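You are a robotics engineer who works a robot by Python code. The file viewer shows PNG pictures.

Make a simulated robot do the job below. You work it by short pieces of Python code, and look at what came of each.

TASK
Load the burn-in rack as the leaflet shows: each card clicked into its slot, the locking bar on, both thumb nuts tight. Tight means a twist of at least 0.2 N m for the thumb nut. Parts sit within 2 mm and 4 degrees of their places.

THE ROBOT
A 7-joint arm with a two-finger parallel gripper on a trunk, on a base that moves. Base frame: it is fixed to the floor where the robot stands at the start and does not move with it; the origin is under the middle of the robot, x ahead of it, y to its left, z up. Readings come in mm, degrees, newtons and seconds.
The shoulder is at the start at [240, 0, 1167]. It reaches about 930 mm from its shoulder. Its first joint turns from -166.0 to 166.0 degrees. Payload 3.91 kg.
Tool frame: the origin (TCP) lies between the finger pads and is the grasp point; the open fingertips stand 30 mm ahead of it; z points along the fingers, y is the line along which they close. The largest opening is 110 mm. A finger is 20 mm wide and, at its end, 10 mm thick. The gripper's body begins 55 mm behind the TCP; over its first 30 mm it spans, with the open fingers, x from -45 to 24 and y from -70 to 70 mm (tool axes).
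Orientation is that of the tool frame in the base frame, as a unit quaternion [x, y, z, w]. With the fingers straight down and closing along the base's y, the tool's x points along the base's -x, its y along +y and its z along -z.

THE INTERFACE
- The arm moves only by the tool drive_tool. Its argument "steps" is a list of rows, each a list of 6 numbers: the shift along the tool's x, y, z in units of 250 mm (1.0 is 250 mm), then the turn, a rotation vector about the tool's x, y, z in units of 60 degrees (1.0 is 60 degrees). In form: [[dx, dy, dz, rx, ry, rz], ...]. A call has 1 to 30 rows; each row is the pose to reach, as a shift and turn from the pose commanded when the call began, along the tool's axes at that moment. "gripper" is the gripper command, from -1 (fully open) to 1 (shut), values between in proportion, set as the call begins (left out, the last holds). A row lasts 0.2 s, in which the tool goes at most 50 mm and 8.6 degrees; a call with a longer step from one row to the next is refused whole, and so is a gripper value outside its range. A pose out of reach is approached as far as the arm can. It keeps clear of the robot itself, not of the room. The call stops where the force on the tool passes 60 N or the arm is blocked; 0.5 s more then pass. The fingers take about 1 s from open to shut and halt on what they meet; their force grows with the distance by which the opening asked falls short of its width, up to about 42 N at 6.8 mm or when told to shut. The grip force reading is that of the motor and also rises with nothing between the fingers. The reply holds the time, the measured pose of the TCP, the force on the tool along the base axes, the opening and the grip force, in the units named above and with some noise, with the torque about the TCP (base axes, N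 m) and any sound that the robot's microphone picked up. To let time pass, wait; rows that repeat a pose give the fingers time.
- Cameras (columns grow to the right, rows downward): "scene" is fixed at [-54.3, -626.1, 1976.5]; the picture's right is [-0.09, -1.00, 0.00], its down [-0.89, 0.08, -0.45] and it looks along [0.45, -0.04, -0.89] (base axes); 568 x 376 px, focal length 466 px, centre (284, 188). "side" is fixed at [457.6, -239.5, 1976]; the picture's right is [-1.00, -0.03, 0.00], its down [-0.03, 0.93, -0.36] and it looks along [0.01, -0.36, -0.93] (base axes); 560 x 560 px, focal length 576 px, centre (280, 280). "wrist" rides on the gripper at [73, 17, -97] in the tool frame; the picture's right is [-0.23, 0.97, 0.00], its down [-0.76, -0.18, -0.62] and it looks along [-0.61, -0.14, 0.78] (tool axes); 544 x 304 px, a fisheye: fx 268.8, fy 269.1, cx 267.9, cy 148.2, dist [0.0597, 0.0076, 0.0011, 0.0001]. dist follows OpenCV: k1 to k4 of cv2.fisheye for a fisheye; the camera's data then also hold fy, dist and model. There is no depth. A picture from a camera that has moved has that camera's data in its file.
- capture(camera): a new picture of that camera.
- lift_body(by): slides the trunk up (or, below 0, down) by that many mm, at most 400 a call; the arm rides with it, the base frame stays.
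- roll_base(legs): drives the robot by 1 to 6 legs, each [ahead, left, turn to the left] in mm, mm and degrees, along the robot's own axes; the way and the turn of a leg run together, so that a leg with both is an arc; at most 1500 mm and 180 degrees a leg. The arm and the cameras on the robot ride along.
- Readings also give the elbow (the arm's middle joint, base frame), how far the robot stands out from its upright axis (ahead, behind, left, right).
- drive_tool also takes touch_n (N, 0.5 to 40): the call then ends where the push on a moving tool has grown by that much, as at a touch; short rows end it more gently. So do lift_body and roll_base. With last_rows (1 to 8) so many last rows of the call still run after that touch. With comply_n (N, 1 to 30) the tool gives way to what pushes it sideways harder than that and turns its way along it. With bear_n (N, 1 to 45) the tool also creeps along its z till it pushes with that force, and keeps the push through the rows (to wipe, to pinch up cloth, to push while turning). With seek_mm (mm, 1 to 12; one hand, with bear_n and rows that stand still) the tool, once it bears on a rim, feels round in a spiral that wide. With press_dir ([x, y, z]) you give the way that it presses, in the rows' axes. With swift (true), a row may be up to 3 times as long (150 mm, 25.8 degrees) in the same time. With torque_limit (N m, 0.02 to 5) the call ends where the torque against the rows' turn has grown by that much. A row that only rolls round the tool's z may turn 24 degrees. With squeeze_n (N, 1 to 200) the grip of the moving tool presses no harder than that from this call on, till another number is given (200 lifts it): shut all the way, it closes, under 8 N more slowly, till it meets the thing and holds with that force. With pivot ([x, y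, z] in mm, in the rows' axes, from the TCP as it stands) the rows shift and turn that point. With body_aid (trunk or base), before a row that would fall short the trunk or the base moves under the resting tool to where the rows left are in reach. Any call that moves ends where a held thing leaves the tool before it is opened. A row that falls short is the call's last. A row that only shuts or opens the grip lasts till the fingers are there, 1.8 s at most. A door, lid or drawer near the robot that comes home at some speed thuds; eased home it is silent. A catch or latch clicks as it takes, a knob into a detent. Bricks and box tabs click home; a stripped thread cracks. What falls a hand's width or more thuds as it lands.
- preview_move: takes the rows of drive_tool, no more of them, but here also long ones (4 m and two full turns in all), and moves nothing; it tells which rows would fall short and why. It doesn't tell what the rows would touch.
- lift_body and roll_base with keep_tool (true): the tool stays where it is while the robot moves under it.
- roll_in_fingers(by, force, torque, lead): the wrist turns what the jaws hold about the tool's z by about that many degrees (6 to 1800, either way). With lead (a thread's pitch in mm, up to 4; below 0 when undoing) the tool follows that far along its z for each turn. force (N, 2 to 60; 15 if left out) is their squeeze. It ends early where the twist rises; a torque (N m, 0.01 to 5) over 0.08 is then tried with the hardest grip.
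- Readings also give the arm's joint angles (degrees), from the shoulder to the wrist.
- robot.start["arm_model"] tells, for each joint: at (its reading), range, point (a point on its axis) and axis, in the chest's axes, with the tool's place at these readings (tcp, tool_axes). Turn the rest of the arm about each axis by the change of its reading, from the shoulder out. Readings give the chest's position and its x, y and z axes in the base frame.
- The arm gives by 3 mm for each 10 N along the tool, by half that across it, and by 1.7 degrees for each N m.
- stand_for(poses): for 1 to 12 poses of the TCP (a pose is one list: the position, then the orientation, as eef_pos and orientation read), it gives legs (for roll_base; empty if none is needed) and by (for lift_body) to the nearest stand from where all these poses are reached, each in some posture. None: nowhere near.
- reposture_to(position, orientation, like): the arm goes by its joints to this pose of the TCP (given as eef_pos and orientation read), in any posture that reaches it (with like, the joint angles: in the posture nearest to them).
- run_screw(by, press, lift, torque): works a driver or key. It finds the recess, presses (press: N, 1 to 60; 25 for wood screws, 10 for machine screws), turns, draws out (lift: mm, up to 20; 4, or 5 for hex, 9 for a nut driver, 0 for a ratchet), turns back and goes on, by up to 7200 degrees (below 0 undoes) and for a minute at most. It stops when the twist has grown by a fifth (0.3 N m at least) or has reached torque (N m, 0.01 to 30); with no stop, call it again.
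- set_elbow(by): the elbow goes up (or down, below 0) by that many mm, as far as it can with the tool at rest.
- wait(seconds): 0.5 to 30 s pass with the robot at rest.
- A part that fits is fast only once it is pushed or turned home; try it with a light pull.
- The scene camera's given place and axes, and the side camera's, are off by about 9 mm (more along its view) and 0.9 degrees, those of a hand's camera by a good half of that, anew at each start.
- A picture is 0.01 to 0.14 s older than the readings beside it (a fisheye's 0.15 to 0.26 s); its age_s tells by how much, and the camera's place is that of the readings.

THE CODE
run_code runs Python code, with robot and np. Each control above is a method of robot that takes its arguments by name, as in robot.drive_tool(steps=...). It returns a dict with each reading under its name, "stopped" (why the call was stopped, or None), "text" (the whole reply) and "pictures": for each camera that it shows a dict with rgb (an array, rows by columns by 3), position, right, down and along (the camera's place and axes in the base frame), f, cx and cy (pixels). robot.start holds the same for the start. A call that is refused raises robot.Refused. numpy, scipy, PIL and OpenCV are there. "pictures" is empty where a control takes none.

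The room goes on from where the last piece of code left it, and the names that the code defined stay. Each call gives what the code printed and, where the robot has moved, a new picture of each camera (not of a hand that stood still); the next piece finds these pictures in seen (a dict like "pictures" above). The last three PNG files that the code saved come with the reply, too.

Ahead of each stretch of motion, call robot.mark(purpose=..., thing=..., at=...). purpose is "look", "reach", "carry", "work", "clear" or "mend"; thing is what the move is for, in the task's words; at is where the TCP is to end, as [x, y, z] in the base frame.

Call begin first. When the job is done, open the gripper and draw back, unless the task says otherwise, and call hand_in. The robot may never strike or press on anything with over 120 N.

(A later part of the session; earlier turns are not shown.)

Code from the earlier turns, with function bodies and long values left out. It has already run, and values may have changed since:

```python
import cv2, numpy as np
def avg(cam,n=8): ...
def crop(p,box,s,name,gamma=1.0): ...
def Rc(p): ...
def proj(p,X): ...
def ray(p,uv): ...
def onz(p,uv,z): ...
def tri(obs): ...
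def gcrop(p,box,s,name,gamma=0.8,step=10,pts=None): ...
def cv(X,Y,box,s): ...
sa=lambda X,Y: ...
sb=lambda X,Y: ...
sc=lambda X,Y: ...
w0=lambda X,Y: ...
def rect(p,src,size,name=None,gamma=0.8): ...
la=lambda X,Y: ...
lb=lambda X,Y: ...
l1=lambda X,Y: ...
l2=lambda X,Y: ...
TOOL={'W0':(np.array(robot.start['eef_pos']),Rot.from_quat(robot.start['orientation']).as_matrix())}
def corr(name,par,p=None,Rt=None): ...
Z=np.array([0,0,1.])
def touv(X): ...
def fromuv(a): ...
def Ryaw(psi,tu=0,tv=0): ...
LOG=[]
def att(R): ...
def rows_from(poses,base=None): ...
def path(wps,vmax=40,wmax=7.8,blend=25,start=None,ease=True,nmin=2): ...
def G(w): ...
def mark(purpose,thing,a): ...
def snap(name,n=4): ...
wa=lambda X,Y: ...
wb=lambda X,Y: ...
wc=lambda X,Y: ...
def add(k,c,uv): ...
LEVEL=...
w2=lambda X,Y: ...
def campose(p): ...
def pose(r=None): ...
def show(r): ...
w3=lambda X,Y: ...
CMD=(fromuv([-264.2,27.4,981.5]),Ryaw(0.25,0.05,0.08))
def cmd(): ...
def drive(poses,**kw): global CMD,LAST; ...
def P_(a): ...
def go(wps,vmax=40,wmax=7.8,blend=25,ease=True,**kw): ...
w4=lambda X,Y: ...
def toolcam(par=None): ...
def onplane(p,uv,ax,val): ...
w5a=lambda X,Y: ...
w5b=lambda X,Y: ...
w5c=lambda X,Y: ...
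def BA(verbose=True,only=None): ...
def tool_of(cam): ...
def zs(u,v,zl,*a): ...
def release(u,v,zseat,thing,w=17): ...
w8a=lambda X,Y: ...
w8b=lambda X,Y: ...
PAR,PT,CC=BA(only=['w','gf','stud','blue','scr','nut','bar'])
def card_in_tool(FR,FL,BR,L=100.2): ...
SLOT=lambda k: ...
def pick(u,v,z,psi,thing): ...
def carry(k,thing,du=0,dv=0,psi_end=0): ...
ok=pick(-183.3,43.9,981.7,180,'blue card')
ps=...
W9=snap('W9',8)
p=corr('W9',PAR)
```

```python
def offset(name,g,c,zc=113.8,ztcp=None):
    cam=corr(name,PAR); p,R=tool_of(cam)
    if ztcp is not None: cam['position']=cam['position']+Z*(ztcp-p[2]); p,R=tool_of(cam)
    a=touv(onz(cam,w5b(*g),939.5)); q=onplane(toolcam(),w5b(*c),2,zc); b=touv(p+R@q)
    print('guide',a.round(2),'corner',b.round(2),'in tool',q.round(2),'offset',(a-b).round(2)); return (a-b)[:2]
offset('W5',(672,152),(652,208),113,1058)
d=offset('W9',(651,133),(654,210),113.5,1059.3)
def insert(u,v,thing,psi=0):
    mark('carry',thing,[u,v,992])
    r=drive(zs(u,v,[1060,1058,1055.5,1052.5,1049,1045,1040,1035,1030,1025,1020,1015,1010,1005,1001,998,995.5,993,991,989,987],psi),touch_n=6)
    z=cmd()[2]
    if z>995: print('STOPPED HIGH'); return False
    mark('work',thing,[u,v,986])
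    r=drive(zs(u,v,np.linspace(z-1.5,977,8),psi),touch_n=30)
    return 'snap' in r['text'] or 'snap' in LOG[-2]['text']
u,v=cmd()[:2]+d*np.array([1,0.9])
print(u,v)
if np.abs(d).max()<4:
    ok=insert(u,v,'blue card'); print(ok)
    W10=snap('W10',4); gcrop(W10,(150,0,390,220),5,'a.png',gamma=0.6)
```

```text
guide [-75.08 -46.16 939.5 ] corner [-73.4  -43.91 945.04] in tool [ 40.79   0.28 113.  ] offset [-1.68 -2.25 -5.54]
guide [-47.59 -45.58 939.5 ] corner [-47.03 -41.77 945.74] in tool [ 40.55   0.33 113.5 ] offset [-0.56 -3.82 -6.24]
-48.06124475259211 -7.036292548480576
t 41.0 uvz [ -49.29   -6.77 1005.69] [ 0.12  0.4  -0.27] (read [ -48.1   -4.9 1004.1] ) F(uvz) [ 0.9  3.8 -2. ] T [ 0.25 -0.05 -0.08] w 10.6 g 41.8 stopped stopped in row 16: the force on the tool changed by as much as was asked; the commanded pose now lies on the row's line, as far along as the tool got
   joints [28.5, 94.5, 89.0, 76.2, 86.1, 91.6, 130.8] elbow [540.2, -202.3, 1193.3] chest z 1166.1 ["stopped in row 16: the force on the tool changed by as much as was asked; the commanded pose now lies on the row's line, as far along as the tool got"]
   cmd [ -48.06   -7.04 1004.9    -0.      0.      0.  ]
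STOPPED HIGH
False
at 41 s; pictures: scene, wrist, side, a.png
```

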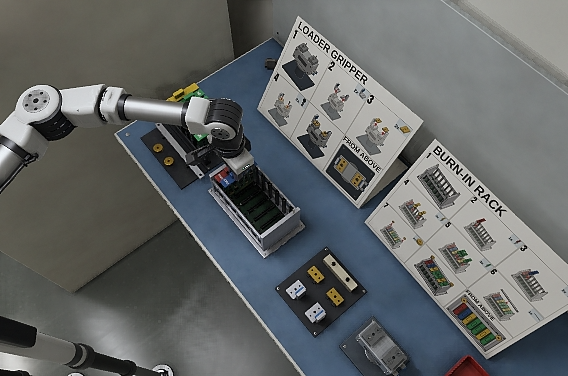

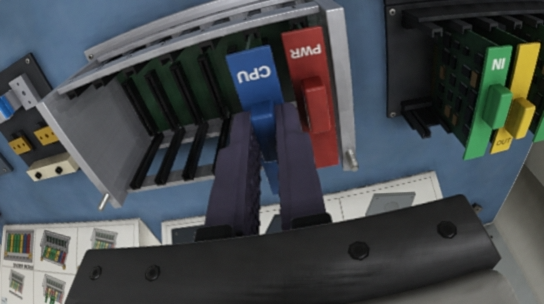

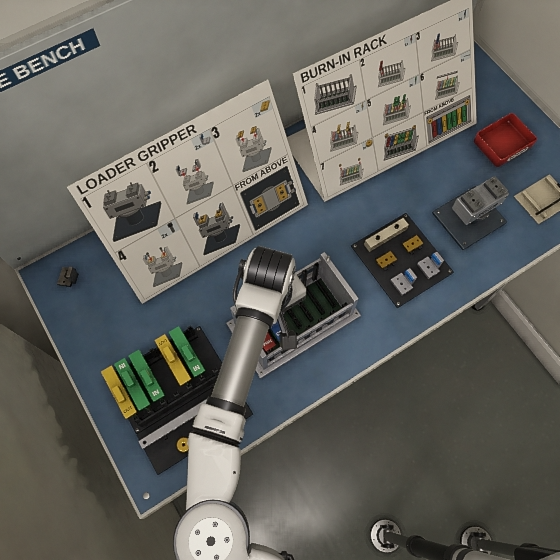

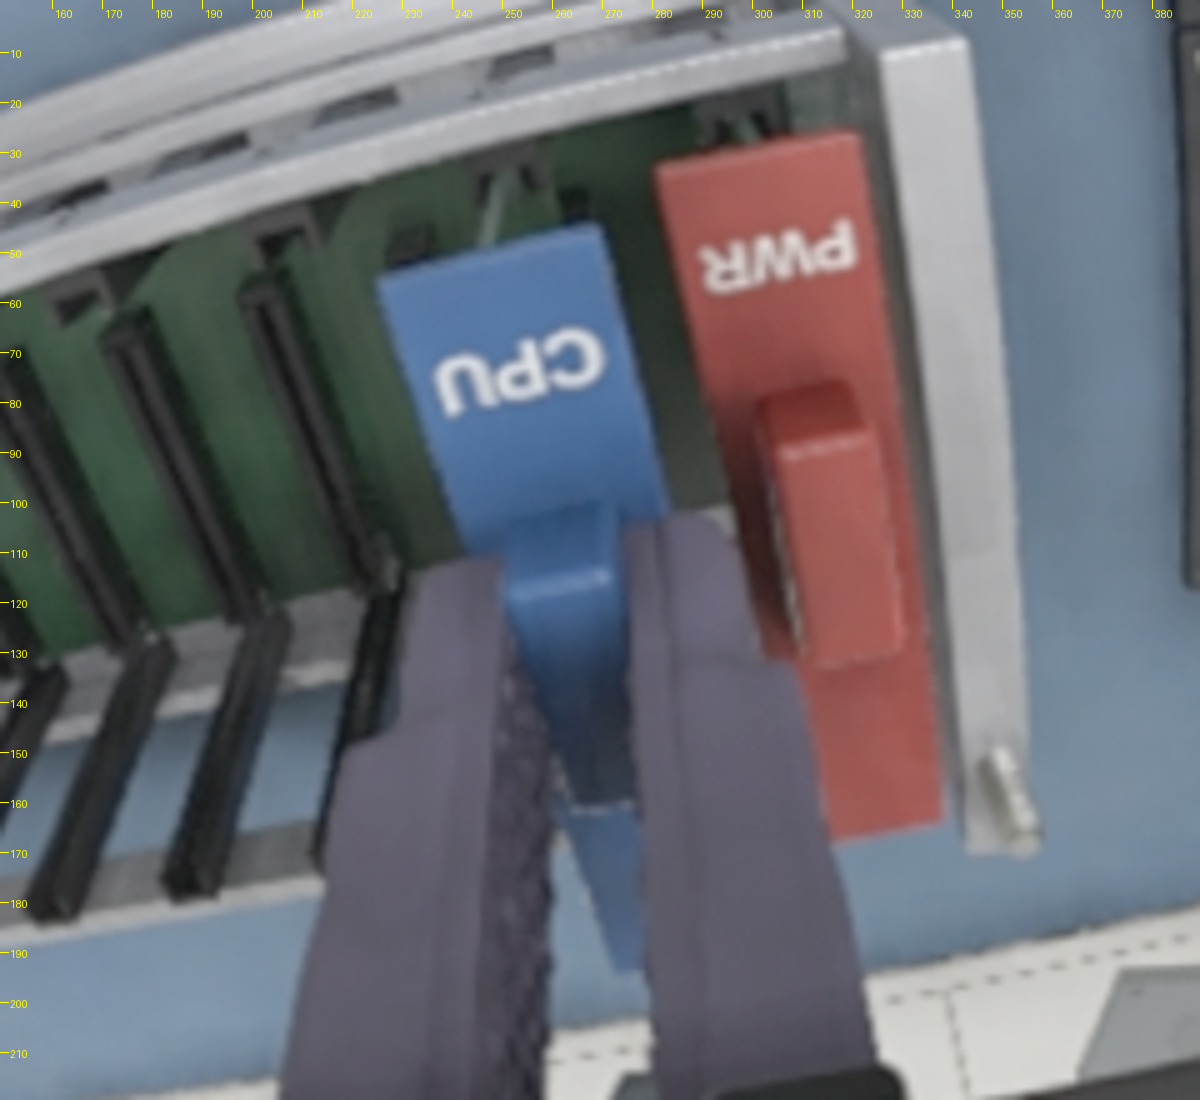

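```python
u,v=-47.7,-4.9
mark('carry','blue card',[u,v,992])
r=drive(zs(u,v,[1004,1002,1000,997.5,995,993,991,989,987]),touch_n=8)
z=cmd()[2]
if z<995:
    mark('work','blue card',[u,v,986])
    r=drive(zs(u,v,np.linspace(z-1.5,977,8)),touch_n=30)
W10=snap('W10',4); gcrop(W10,(150,0,390,220),5,'a.png',gamma=0.6)
```

```text
t 43.8 uvz [-48.85  -4.75 991.32] [ 0.09  0.03 -0.29] (read [-48.4  -5.  991.5] ) F(uvz) [ 1.4 -0.5  0.1] T [ 0.01 -0.16 -0.04] w 10.6 g 42.3 stopped stopped in row 9: the force on the tool changed by as much as was asked; the commanded pose now lies on the row's line, as far along as the tool got
   joints [28.8, 93.5, 89.8, 75.6, 86.6, 90.8, 131.2] elbow [537.6, -204.2, 1187.6] chest z 1166.1 ["stopped in row 9: the force on the tool changed by as much as was asked; the commanded pose now lies on the row's line, as far along as the tool got"]
   cmd [-47.7   -4.9  991.41  -0.     0.     0.  ]
t 45.7 uvz [-48.15  -6.13 985.72] [ 0.12  0.48 -0.02] (read [-46.8  -6.1 984.5] ) F(uvz) [-1.  -0.5 15.9] T [-0.04  0.04  0.  ] w 10.6 g 41.7 stopped None
   joints [28.7, 93.0, 90.3, 76.0, 87.3, 90.2, 130.8] elbow [537.3, -202.1, 1182.4] chest z 1167.7 ['heard: snap']
   cmd [-47.7  -4.9 977.   -0.    0.    0. ]
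at 46 s; pictures: scene, wrist, side, a.png
```

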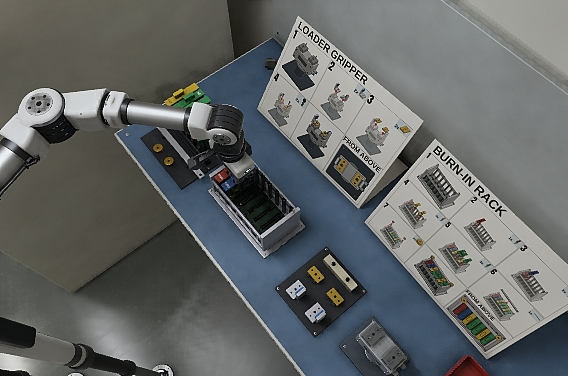

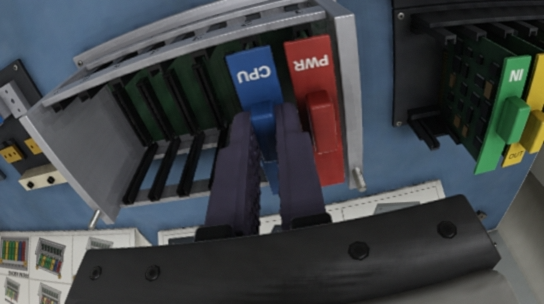

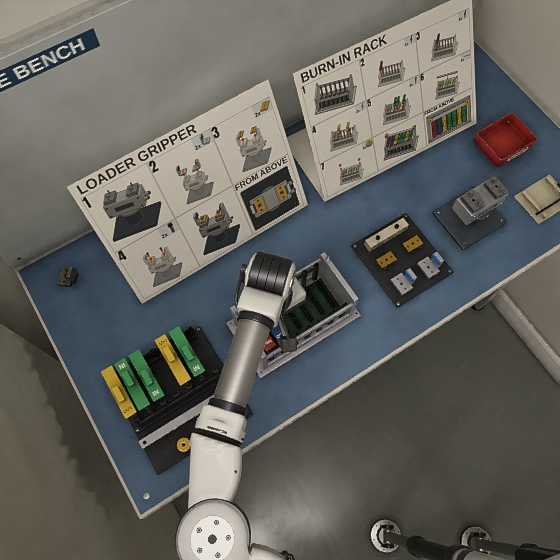

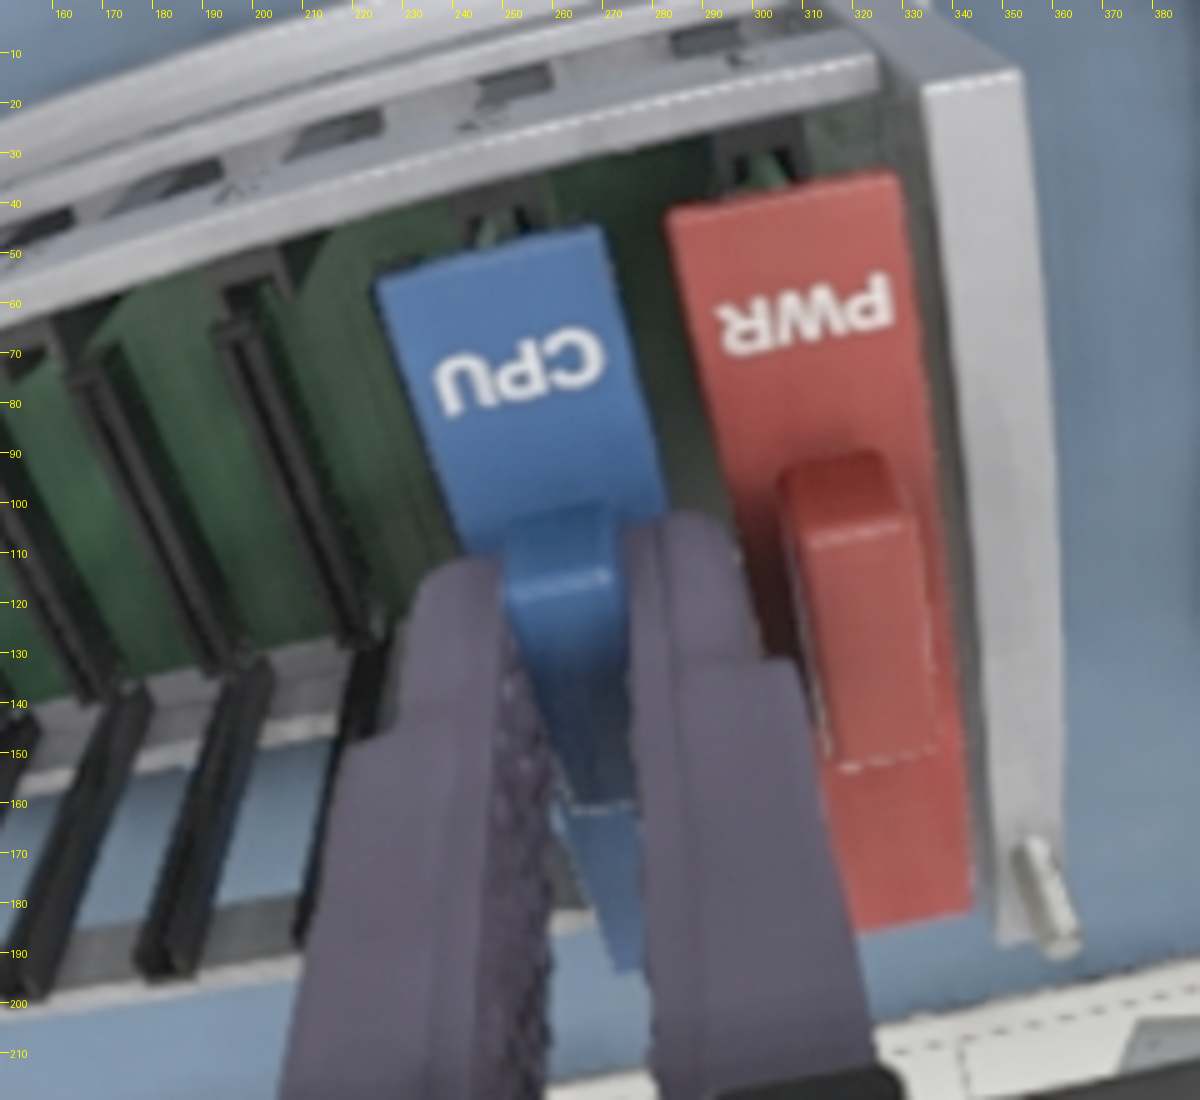

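```python
for k in ['y5FR','y5FL','y5BL','g3FR','g3FL','g3BL','g2FR','g2BR','y1BR','yelFL','yelBL','y1hFR','g6hFR','g6hFL']: print(k,touv(PT[k]).round(1))
def to_next(u,v,thing_old,un,vn,psi,thing,zseat=985.5,zh=1012,wopen=17):
    mark('clear',thing_old,[u,v,1010])
    drive(zs(u,v,[zseat-3,zseat+0.7]))
    first=[CMD]*3+zs(u,v,[zseat+5,zseat+16])
    if psi==0: rest=path([[u,v,1040,0],[un,vn,1040,0],[un,vn,zh,0]],start=first[-1],blend=[22,22],vmax=40,ease=False)[:-1]+zs(un,vn,[zh+2.5,zh],psi)
    else: rest=path([[u,v,1035,0],[un,vn,1035,psi],[un,vn,zh,psi]],start=first[-1],blend=[18,18],wmax=8.5,ease=False)[:-1]+zs(un,vn,[zh+2.5,zh],psi)
    print(len(first),len(rest),[np.r_[touv(p),att(R)[0]].round(0).tolist() for p,R in rest])
    drive(first,gripper=G(wopen))
    mark('reach',thing,[un,vn,zh])
    return drive(rest)
uy=(touv(PT['y5FR'])[0]+touv(PT['y5FL'])[0])/2
r=to_next(u,v,'blue card',uy+0.2,43.6,180,'yellow card')
W11=snap('W11',6); gcrop(W11,(170,0,350,200),6,'a.png',gamma=0.7)
```

```text
y5FR [-227.4  -15.3  951.1]
y5FL [-250.   -15.5  951.3]
y5BL [-249.5   85.6  951.2]
g3FR [-283.   -15.4  950.7]
g3FL [-305.2  -15.2  951.2]
g3BL [-304.9   85.1  951.2]
g2FR [-312.5  -15.3  950.8]
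g2BR [-312.6   85.3  951.1]
y1BR [-339.3   85.4  951.1]
yelFL [-361.1  -15.4  951.3]
yelBL [-361.2   85.5  951.1]
y1hFR [-344.5   12.5  966.8]
g6hFR [-204.7   12.1  967. ]
g6hFL [-215.7   12.4  967. ]
t 46.3 uvz [-48.26  -5.62 986.05] [ 0.17  0.32 -0.12] (read [-46.9  -5.7 984.6] ) F(uvz) [ 1.  -0.6  2.4] T [ 0.02 -0.09 -0.01] w 10.6 g 42.0 stopped None
   joints [28.7, 93.1, 90.2, 76.0, 87.1, 90.3, 130.8] elbow [537.3, -202.1, 1182.4] chest z 1164.9 []
   cmd [-47.7  -4.9 986.2  -0.    0.    0. ]
5 23 [[-52.0, -4.0, 1031.0, 4.0], [-61.0, -1.0, 1035.0, 13.0], [-70.0, 1.0, 1035.0, 21.0], [-79.0, 3.0, 1035.0, 30.0], [-88.0, 5.0, 1035.0, 38.0], [-97.0, 8.0, 1035.0, 47.0], [-106.0, 10.0, 1035.0, 55.0], [-115.0, 12.0, 1035.0, 64.0], [-124.0, 15.0, 1035.0, 72.0], [-133.0, 17.0, 1035.0, 81.0], [-142.0, 19.0, 1035.0, 89.0], [-151.0, 21.0, 1035.0, 98.0], [-160.0, 24.0, 1035.0, 106.0], [-169.0, 26.0, 1035.0, 115.0], [-178.0, 28.0, 1035.0, 123.0], [-187.0, 31.0, 1035.0, 132.0], [-196.0, 33.0, 1035.0, 140.0], [-205.0, 35.0, 1035.0, 149.0], [-214.0, 37.0, 1035.0, 157.0], [-223.0, 40.0, 1035.0, 166.0], [-232.0, 42.0, 1033.0, 174.0], [-238.0, 44.0, 1014.0, 180.0], [-238.0, 44.0, 1012.0, 180.0]]
t 48.2 uvz [ -47.32   -6.56 1000.59] [ 0.14  0.27 -0.13] (read [ -46.9   -5.5 1000.6] ) F(uvz) [0.2 0.2 0.1] T [-0.02  0.01  0.  ] w 16.8 g 0.0 stopped None
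   joints [28.8, 94.2, 89.4, 75.8, 86.2, 91.3, 130.8] elbow [537.7, -205.0, 1191.1] chest z 1165.2 []
   cmd [ -47.7   -4.9 1001.5   -0.     0.     0. ]
t 53.0 uvz [-238.36   44.84 1011.93] [-179.78   -0.01    0.05] (read [-237.8   43.5 1010.7] ) F(uvz) [-0.1 -0.5  0.2] T [-0.02  0.02  0.01] w 16.8 g 0.0 stopped None
   joints [18.5, 98.4, 95.6, 61.4, 80.0, 89.2, -24.1] elbow [563.0, -145.8, 1215.2] chest z 1165.2 []
   cmd [-238.48   43.6  1012.    180.      0.      0.  ]
at 53 s; pictures: scene, wrist, side, a.png
```

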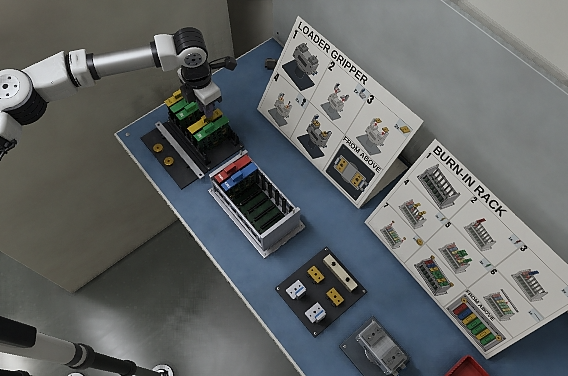

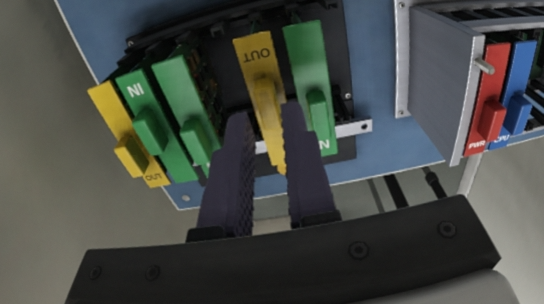

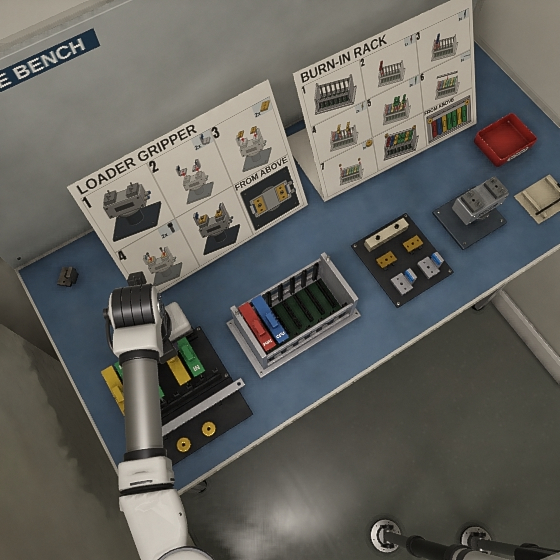

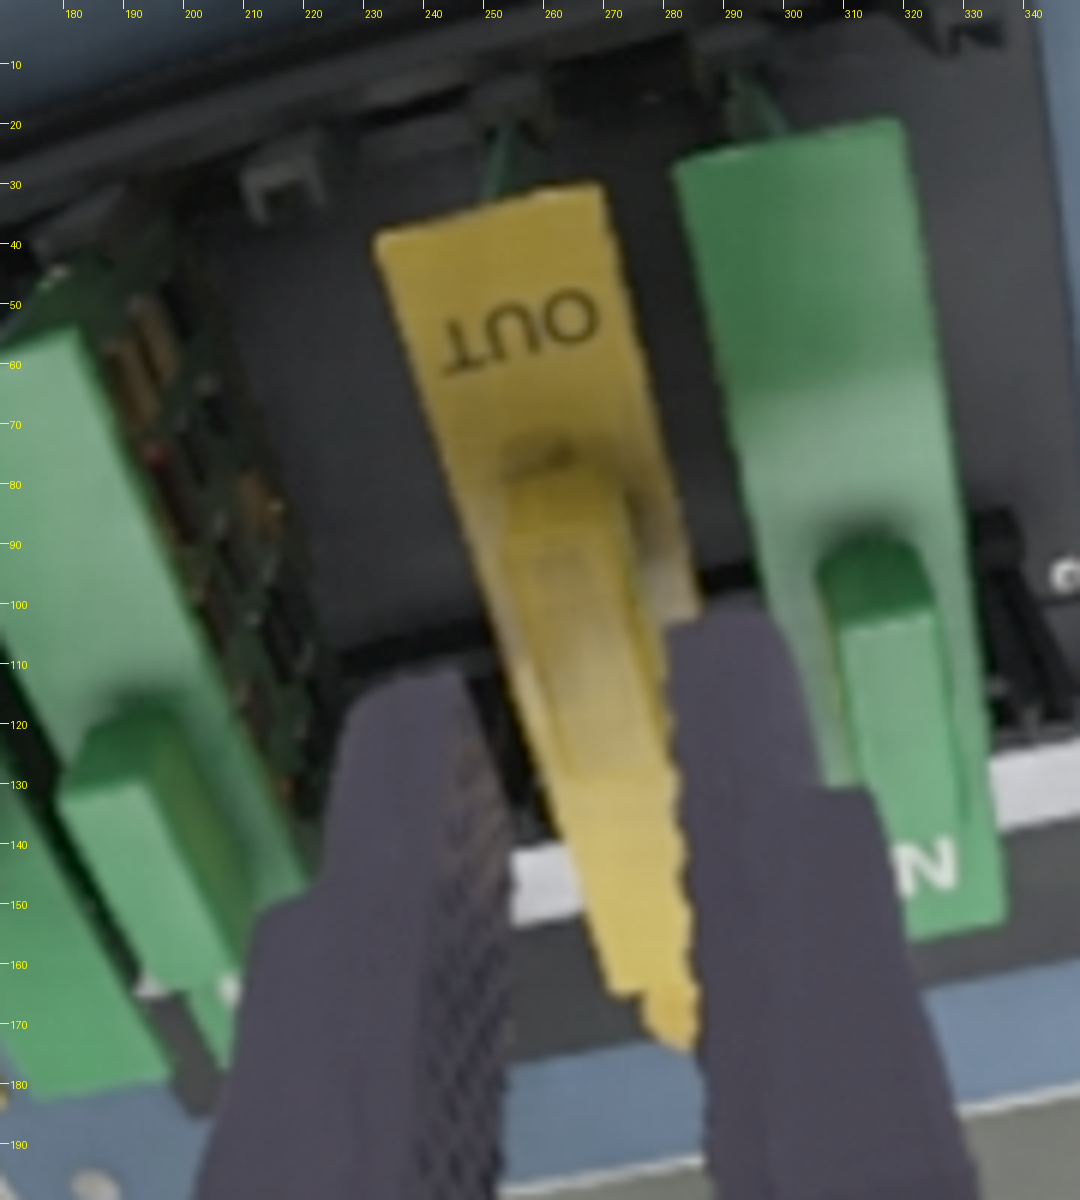

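```python
wh=lambda X,Y:cv(X,Y,(170,0),6)
a,b,c=card_in_tool(wh(372,233),wh(602,182),wh(610,998))
ctr=(b+c)/2
def carry(k,thing,du=0,dv=0,psi_end=0):
    c=cmd(); u,v,psi=c[0],c[1],c[3]
    if psi<-90: psi+=360
    ut,vt=SLOT(k)+du,-4.8+dv
    mark('carry',thing,[ut,vt,1061])
    up=zs(u,v,[c[2]+3,c[2]+10,c[2]+24,c[2]+46,c[2]+72],psi)
    rest=path([[u,v,1113,psi],[ut,vt,1113,psi_end],[ut,vt,1085,psi_end]],start=up[-1],blend=[16,16],wmax=8.5,vmax=36,ease=False)
    ps=up+rest; tail=zs(ut,vt,[1070,1063,1061],psi_end)
    print(len(ps),[np.r_[touv(p),att(R)[0]].round(0).tolist() for p,R in ps+tail])
    if len(ps)+3<=30: return drive(ps+tail)
    drive(up[:-1]) if False else None
    ps=ps+tail
    n=len(ps)-30
    ps=zs(u,v,[c[2]+5,c[2]+18,c[2]+42,c[2]+72],psi)+rest+zs(ut,vt,[1067,1061],psi_end)
    return drive(ps)
def hover_pic(name):
    W=snap(name,8); TOOL[name]=campose(W)
    gcrop(W,(150,0,370,200),5,'a.png',gamma=0.6); gcrop(W,(200,0,300,70),12,'b.png',gamma=0.5)
if abs(ctr[1])<1.5 and abs(ctr[0]+9)<2.5:
    c0=cmd()
    ok=pick(c0[0]+0.6*ctr[1],c0[1]+0.5*(ctr[0]+9.2),981.6,180,'yellow card'); print(ok)
    if ok: r=carry(3,'yellow card'); hover_pic('W12')
```

```text
corners [ 41.46 -10.65  59.19] [40.77 11.72 59.19] [-58.74 -11.12  59.19] centre [-8.98  0.3  59.19] yaw 0.27
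t 55.1 uvz [-238.65   45.66  981.89] [-179.92    0.01   -0.  ] (read [-238.5   43.9  980.4] ) F(uvz) [-0.3 -0.1 -0.8] T [-0.01 -0.02 -0.05] w 16.8 g 0.1 stopped None
   joints [18.5, 96.2, 96.9, 62.1, 81.3, 86.9, -24.3] elbow [568.9, -147.0, 1203.9] chest z 1165.2 []
   cmd [-238.3    43.71  981.6   180.      0.      0.  ]
t 55.9 uvz [-238.55   45.62  981.87] [-179.92    0.02   -0.02] (read [-238.4   43.9  980.4] ) F(uvz) [ 0.4 -0.  -0.3] T [-0.    0.01 -0.05] w 10.5 g 42.5 stopped None
   joints [18.5, 96.2, 96.9, 62.1, 81.3, 86.9, -24.3] elbow [568.9, -147.0, 1203.9] chest z 1165.2 ['mean force: [-0.11, 0.31, 0.16]']
   cmd [-238.3    43.71  981.6   180.      0.      0.  ]
True
28 [[-238.0, 44.0, 985.0, 180.0], [-238.0, 44.0, 992.0, 180.0], [-238.0, 44.0, 1006.0, 180.0], [-238.0, 44.0, 1028.0, 180.0], [-238.0, 44.0, 1054.0, 180.0], [-238.0, 44.0, 1090.0, 180.0], [-231.0, 42.0, 1111.0, 174.0], [-221.0, 40.0, 1113.0, 166.0], [-211.0, 38.0, 1113.0, 157.0], [-200.0, 35.0, 1113.0, 149.0], [-190.0, 33.0, 1113.0, 140.0], [-180.0, 31.0, 1113.0, 132.0], [-169.0, 28.0, 1113.0, 123.0], [-159.0, 26.0, 1113.0, 115.0], [-149.0, 24.0, 1113.0, 106.0], [-138.0, 22.0, 1113.0, 98.0], [-128.0, 19.0, 1113.0, 89.0], [-118.0, 17.0, 1113.0, 81.0], [-107.0, 15.0, 1113.0, 72.0], [-97.0, 12.0, 1113.0, 64.0], [-87.0, 10.0, 1113.0, 55.0], [-77.0, 8.0, 1113.0, 47.0], [-66.0, 6.0, 1113.0, 38.0], [-56.0, 3.0, 1113.0, 30.0], [-46.0, 1.0, 1113.0, 21.0], [-35.0, -1.0, 1113.0, 13.0], [-25.0, -4.0, 1111.0, 4.0], [-19.0, -5.0, 1085.0, -0.0], [-19.0, -5.0, 1070.0, -0.0], [-19.0, -5.0, 1063.0, -0.0], [-19.0, -5.0, 1061.0, -0.0]]
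t 62.2 uvz [ -18.92   -6.21 1061.07] [0.13 0.07 0.06] (read [ -19.1   -5.7 1060.9] ) F(uvz) [-0.3  0.6 -0.8] T [ 0.01 -0.02  0.  ] w 10.5 g 42.3 stopped None
   joints [33.1, 98.4, 85.9, 71.7, 83.3, 96.6, 129.9] elbow [517.5, -223.7, 1222.9] chest z 1165.2 []
   cmd [ -19.5   -4.8 1061.    -0.     0.     0. ]
at 62 s; pictures: scene, wrist, side, a.png, b.png
```

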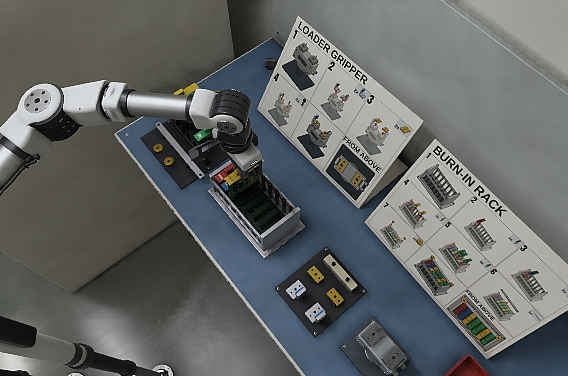

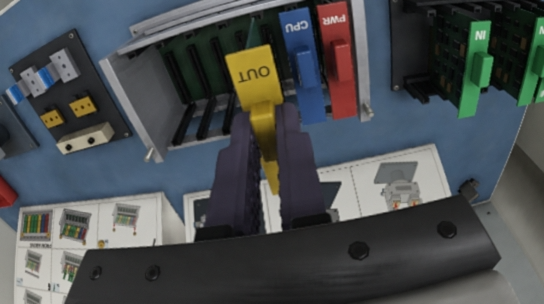

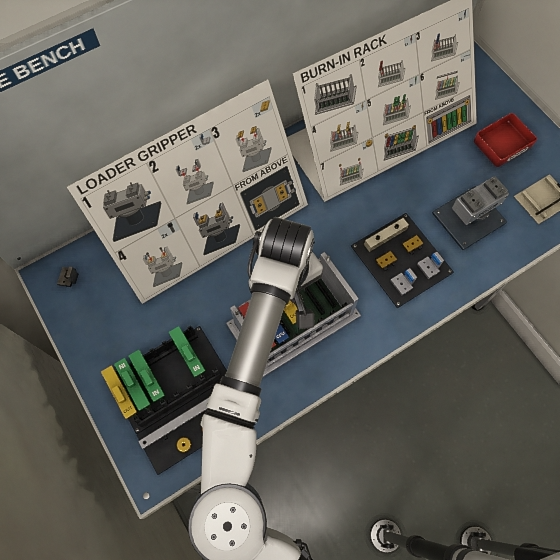

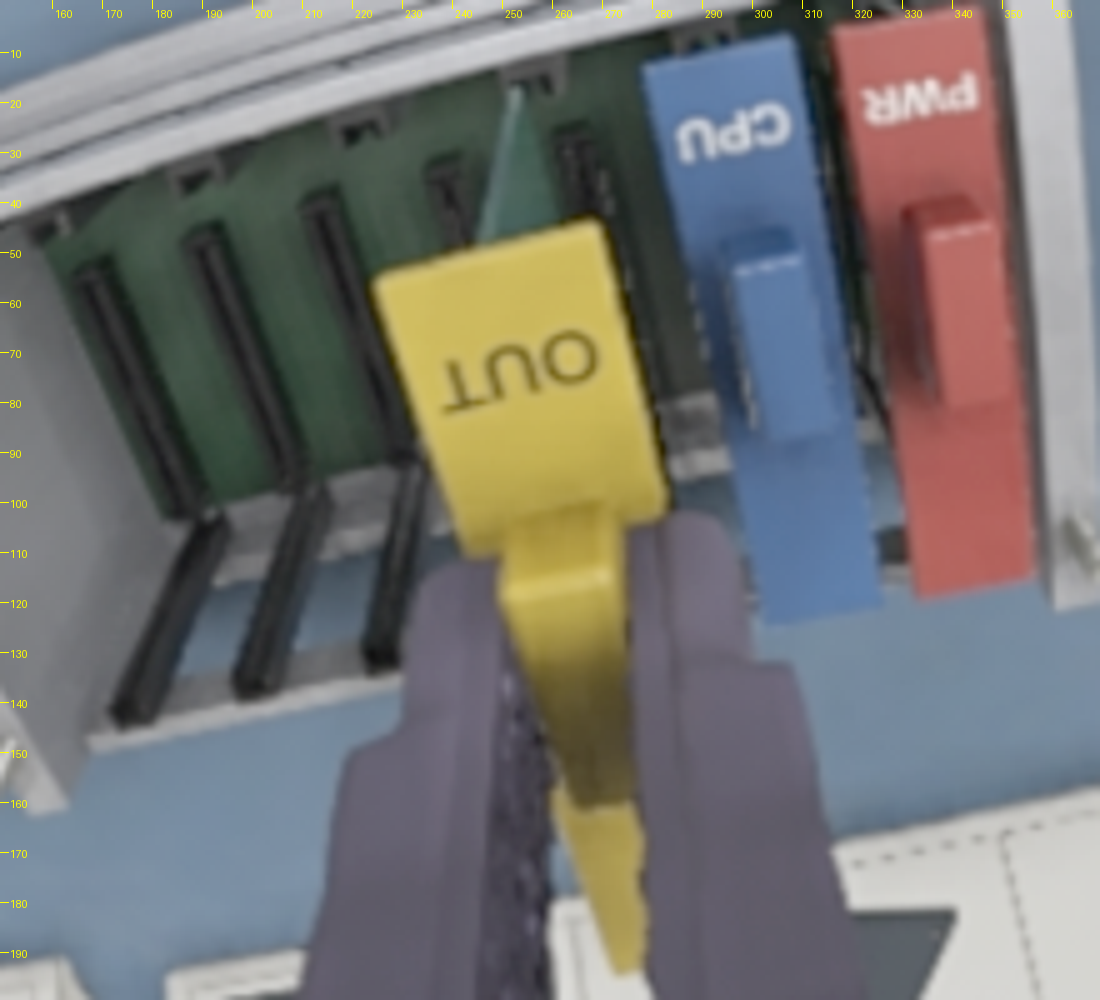

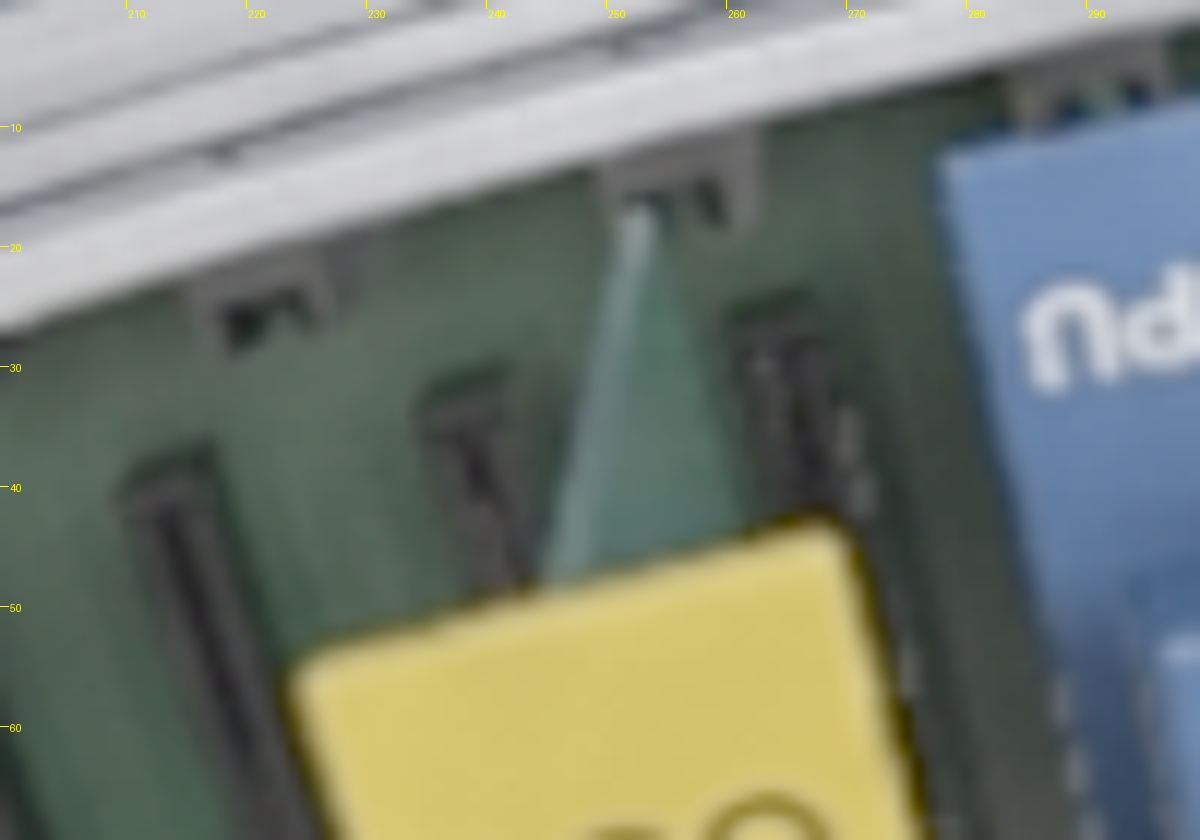

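```python
d=offset('W12',(670,178),(640,204),113.8,1061)
def insert(u,v,thing,psi=0):
    mark('carry',thing,[u,v,992])
    r=drive(zs(u,v,[1060,1058,1055.5,1052.5,1049,1045,1040,1035,1030,1025,1020,1015,1010,1005,1001,998,995.5,993,991,989,987],psi),touch_n=9)
    z=cmd()[2]
    if z>995: print('STOPPED HIGH'); return False
    mark('work',thing,[u,v,986])
    r=drive(zs(u,v,np.linspace(z-1.5,977,8),psi),touch_n=30)
    return 'snap' in r['text'] or 'snap' in LOG[-2]['text']
u,v=cmd()[:2]+np.array([0.6*d[0],0.3*d[1]])
print(u,v)
ok=insert(u,v,'yellow card'); print(ok)
W13=snap('W13',4); gcrop(W13,(150,0,390,220),5,'a.png',gamma=0.6)
ps=path([[u,v,1040,0],[-350,26.5,1040,0],[-350,26.5,1012,0],[-350,26.5,982,0],[-350,26.5,1113,0]],start=P_([u,v,1000]))
print(robot.preview_move(steps=rows_from(ps,CMD))['text'])
```

```text
guide [-20.15 -47.   939.5 ] corner [-18.51 -47.15 947.15] in tool [ 41.09  -0.45 113.8 ] offset [-1.64  0.15 -7.65]
-20.48378619091331 -4.75524194765005
t 66.8 uvz [-20.15  -4.66 991.29] [ 0.31  0.14 -0.01] (read [-19.4  -4.6 991.4] ) F(uvz) [ 0.2 -0.6  7.5] T [ 0.04  0.02 -0.03] w 10.5 g 41.6 stopped None
   joints [32.5, 93.3, 89.2, 73.5, 87.2, 91.7, 129.4] elbow [523.7, -223.8, 1183.2] chest z 1161.3 []
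   cmd [-20.48  -4.76 987.    -0.     0.     0.  ]
t 68.7 uvz [-20.03  -4.83 985.87] [ 0.09  0.19 -0.06] (read [-19.9  -4.1 985.5] ) F(uvz) [ 0.7 -2.3 17.7] T [-0.08 -0.02 -0.11] w 10.5 g 41.8 stopped None
   joints [32.4, 92.8, 89.5, 73.6, 87.5, 91.1, 129.5] elbow [527.2, -223.7, 1177.2] chest z 1161.4 ['heard: snap']
   cmd [-20.48  -4.76 977.    -0.     0.     0.  ]
True
every row is in reach
at 69 s; pictures: scene, wrist, side, a.png
```

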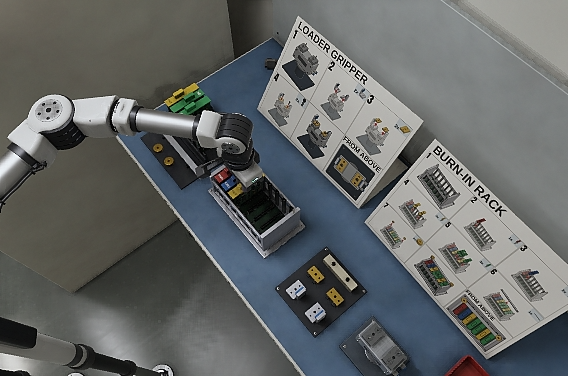

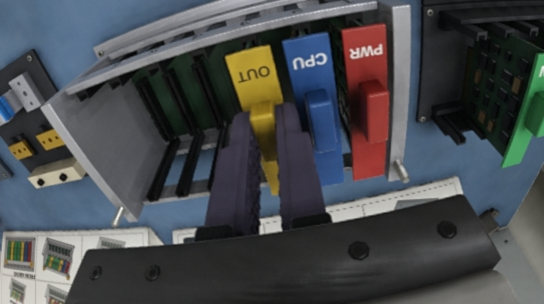

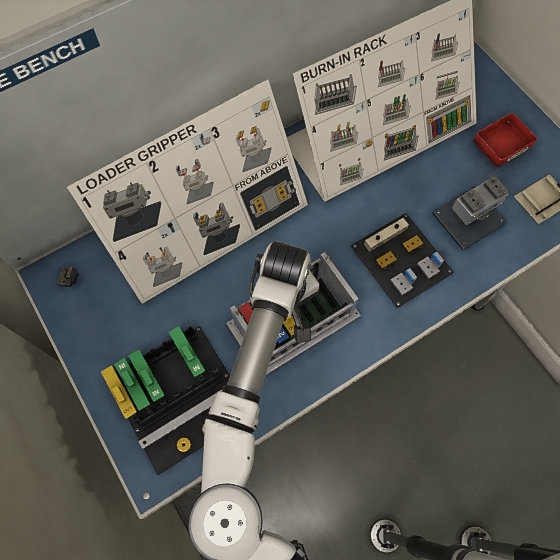

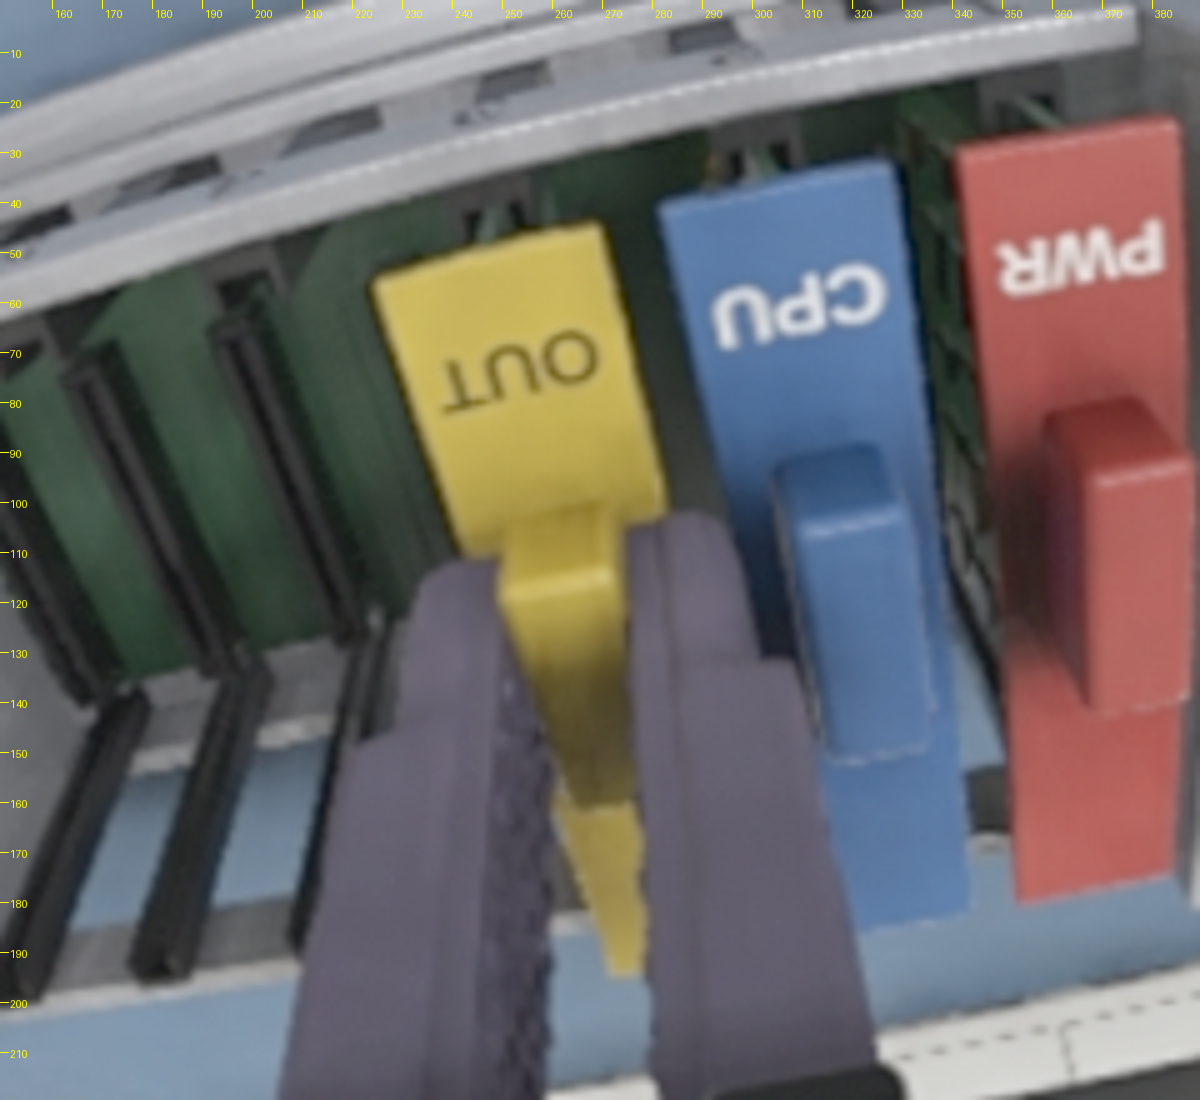

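```python
r=to_next(u,v,'yellow card',-350.0,26.0,0,'second yellow card')
W14=snap('W14',6); gcrop(W14,(170,0,350,200),6,'a.png',gamma=0.7)
```

```text
t 69.5 uvz [-20.36  -3.96 985.38] [ 0.18 -0.07  0.09] (read [-19.7  -3.7 985.5] ) F(uvz) [ 1.1  0.3 -1.9] T [ 0.04 -0.08 -0.05] w 10.5 g 41.9 stopped None
   joints [32.4, 93.0, 89.5, 73.6, 87.3, 91.3, 129.4] elbow [524.8, -222.7, 1179.3] chest z 1160.6 []
   cmd [-20.48  -4.76 986.2   -0.     0.     0.  ]
5 11 [[-29.0, -4.0, 1037.0, -0.0], [-66.0, -0.0, 1040.0, -0.0], [-104.0, 3.0, 1040.0, -0.0], [-142.0, 7.0, 1040.0, -0.0], [-181.0, 10.0, 1040.0, -0.0], [-219.0, 14.0, 1040.0, -0.0], [-257.0, 17.0, 1040.0, -0.0], [-295.0, 21.0, 1040.0, -0.0], [-333.0, 24.0, 1040.0, -0.0], [-350.0, 26.0, 1014.0, -0.0], [-350.0, 26.0, 1012.0, -0.0]]
t 71.3 uvz [ -19.92   -4.06 1002.84] [ 0.14 -0.06 -0.04] (read [ -20.3   -5.5 1002.2] ) F(uvz) [-0.2  0.5  1.4] T [-0.   -0.02  0.02] w 17.0 g 0.1 stopped None
   joints [32.5, 94.2, 88.6, 73.2, 86.3, 92.5, 129.7] elbow [526.4, -220.8, 1187.7] chest z 1161.0 []
   cmd [ -20.48   -4.76 1001.5    -0.      0.      0.  ]
t 73.8 uvz [-349.43   27.63 1013.56] [ 0.12  0.11 -0.08] (read [-348.5   26.1 1012. ] ) F(uvz) [0.7 0.4 0. ] T [-0.02 -0.05 -0.02] w 17.0 g 0.0 stopped None
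   joints [9.6, 94.6, 88.3, 59.4, 86.9, 93.8, 166.3] elbow [586.5, -92.2, 1192.7] chest z 1161.0 []
   cmd [-350.   26. 1012.   -0.    0.    0.]
at 74 s; pictures: scene, wrist, side, a.png
```

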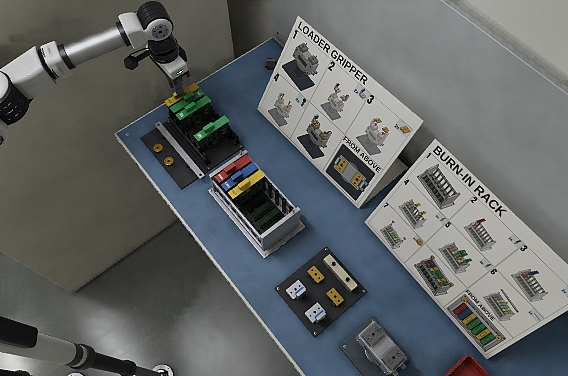

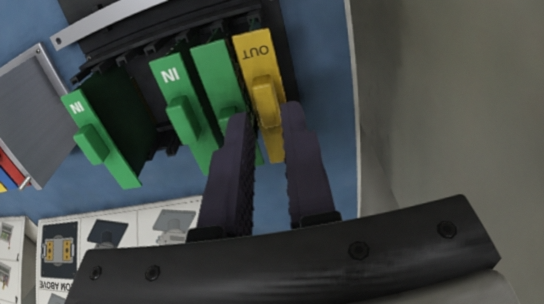

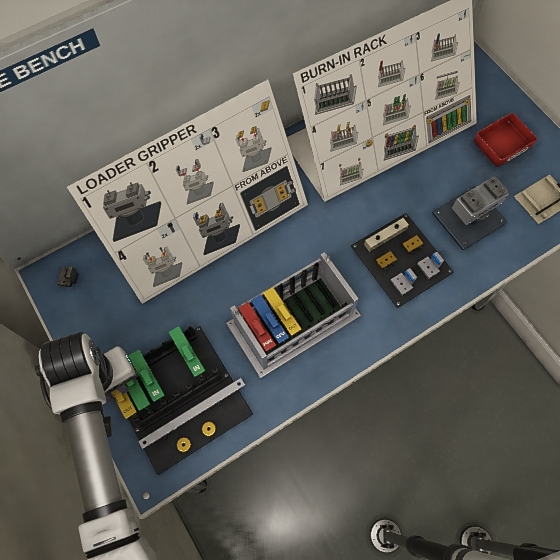

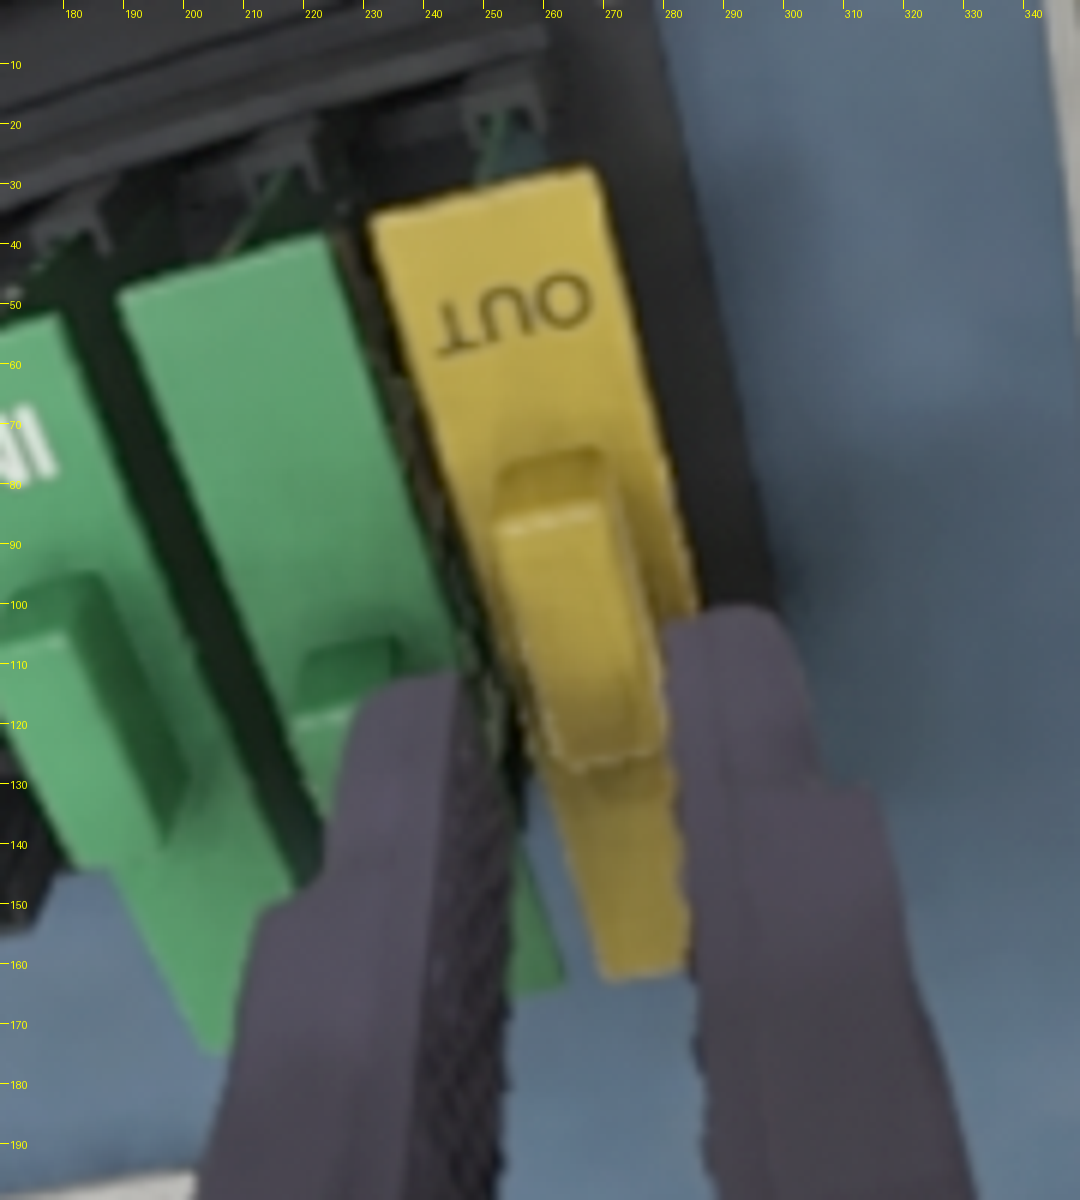

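```python
a,b,c=card_in_tool(wh(367,217),wh(596,165),wh(604,985))
ctr=(b+c)/2
def carry0(k,thing,du=0,dv=0):
    c=cmd(); u,v=c[0],c[1]
    ut,vt=SLOT(k)+du,-4.8+dv
    mark('carry',thing,[ut,vt,1061])
    up=zs(u,v,[c[2]+3,c[2]+10,c[2]+24,c[2]+46,c[2]+72,c[2]+97,c[2]+116])
    A=np.array([u,v]);B=np.array([ut,vt]);L=np.linalg.norm(B-A);e=(B-A)/L
    n=int(np.ceil((L-2*44)/42)); ss=[5,19]+list(np.linspace(44,L-44,n+1))+[L-19,L-5]
    zz=[1110,1116]+[1118]*(n+1)+[1116,1110]
    ps=up+[P_([*(A+e*s),z]) for s,z in zip(ss,zz)]+zs(ut,vt,[1098,1083,1070,1063,1061])
    print(len(ps)); return drive(ps)
if abs(ctr[1])<1.5 and abs(ctr[0]+9)<2.5:
    c0=cmd()
    ok=pick(c0[0]-0.6*ctr[1],c0[1]-0.5*(ctr[0]+9.2),981.6,0,'second yellow card'); print(ok)
    if ok: r=carry0(6,'second yellow card',du=-0.6); hover_pic('W15')
```

```text
corners [ 42.87 -10.86  60.28] [42.26 11.51 60.28] [-57.33 -11.56  60.28] centre [-7.54 -0.02 60.28] yaw 0.4
t 75.6 uvz [-350.24   25.08  983.41] [ 0.22  0.01 -0.  ] (read [-349.9   25.8  983. ] ) F(uvz) [ 1.1  0.1 -0.3] T [ 0.01  0.02 -0.01] w 17.0 g 0.1 stopped None
   joints [8.9, 92.4, 89.6, 60.8, 88.1, 91.5, 165.7] elbow [588.9, -89.6, 1175.3] chest z 1161.0 []
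   cmd [-349.99   25.17  981.6    -0.      0.      0.  ]
t 76.4 uvz [-350.21   25.29  983.1 ] [0.21 0.   0.  ] (read [-350.    26.   982.6] ) F(uvz) [-0.6 -0.4  0.4] T [ 0.02 -0.   -0.04] w 11.1 g 41.5 stopped None
   joints [8.9, 92.4, 89.6, 60.8, 88.1, 91.5, 165.7] elbow [591.3, -91.9, 1175.7] chest z 1161.0 ['mean force: [-0.03, 0.32, 0.04]']
   cmd [-349.99   25.17  981.6    -0.      0.      0.  ]
True
25
t 81.8 uvz [  63.59   -4.78 1060.83] [ 0.29 -0.05  0.02] (read [  63.1   -5.5 1061.1] ) F(uvz) [-0.5  0.1 -0.5] T [-0.02 -0.01  0.01] w 11.0 g 41.9 stopped None
   joints [44.5, 99.3, 87.6, 63.1, 82.8, 96.3, 127.2] elbow [469.1, -272.2, 1224.0] chest z 1162.3 []
   cmd [  63.9   -4.8 1061.    -0.     0.     0. ]
at 82 s; pictures: scene, wrist, side, a.png, b.png
```

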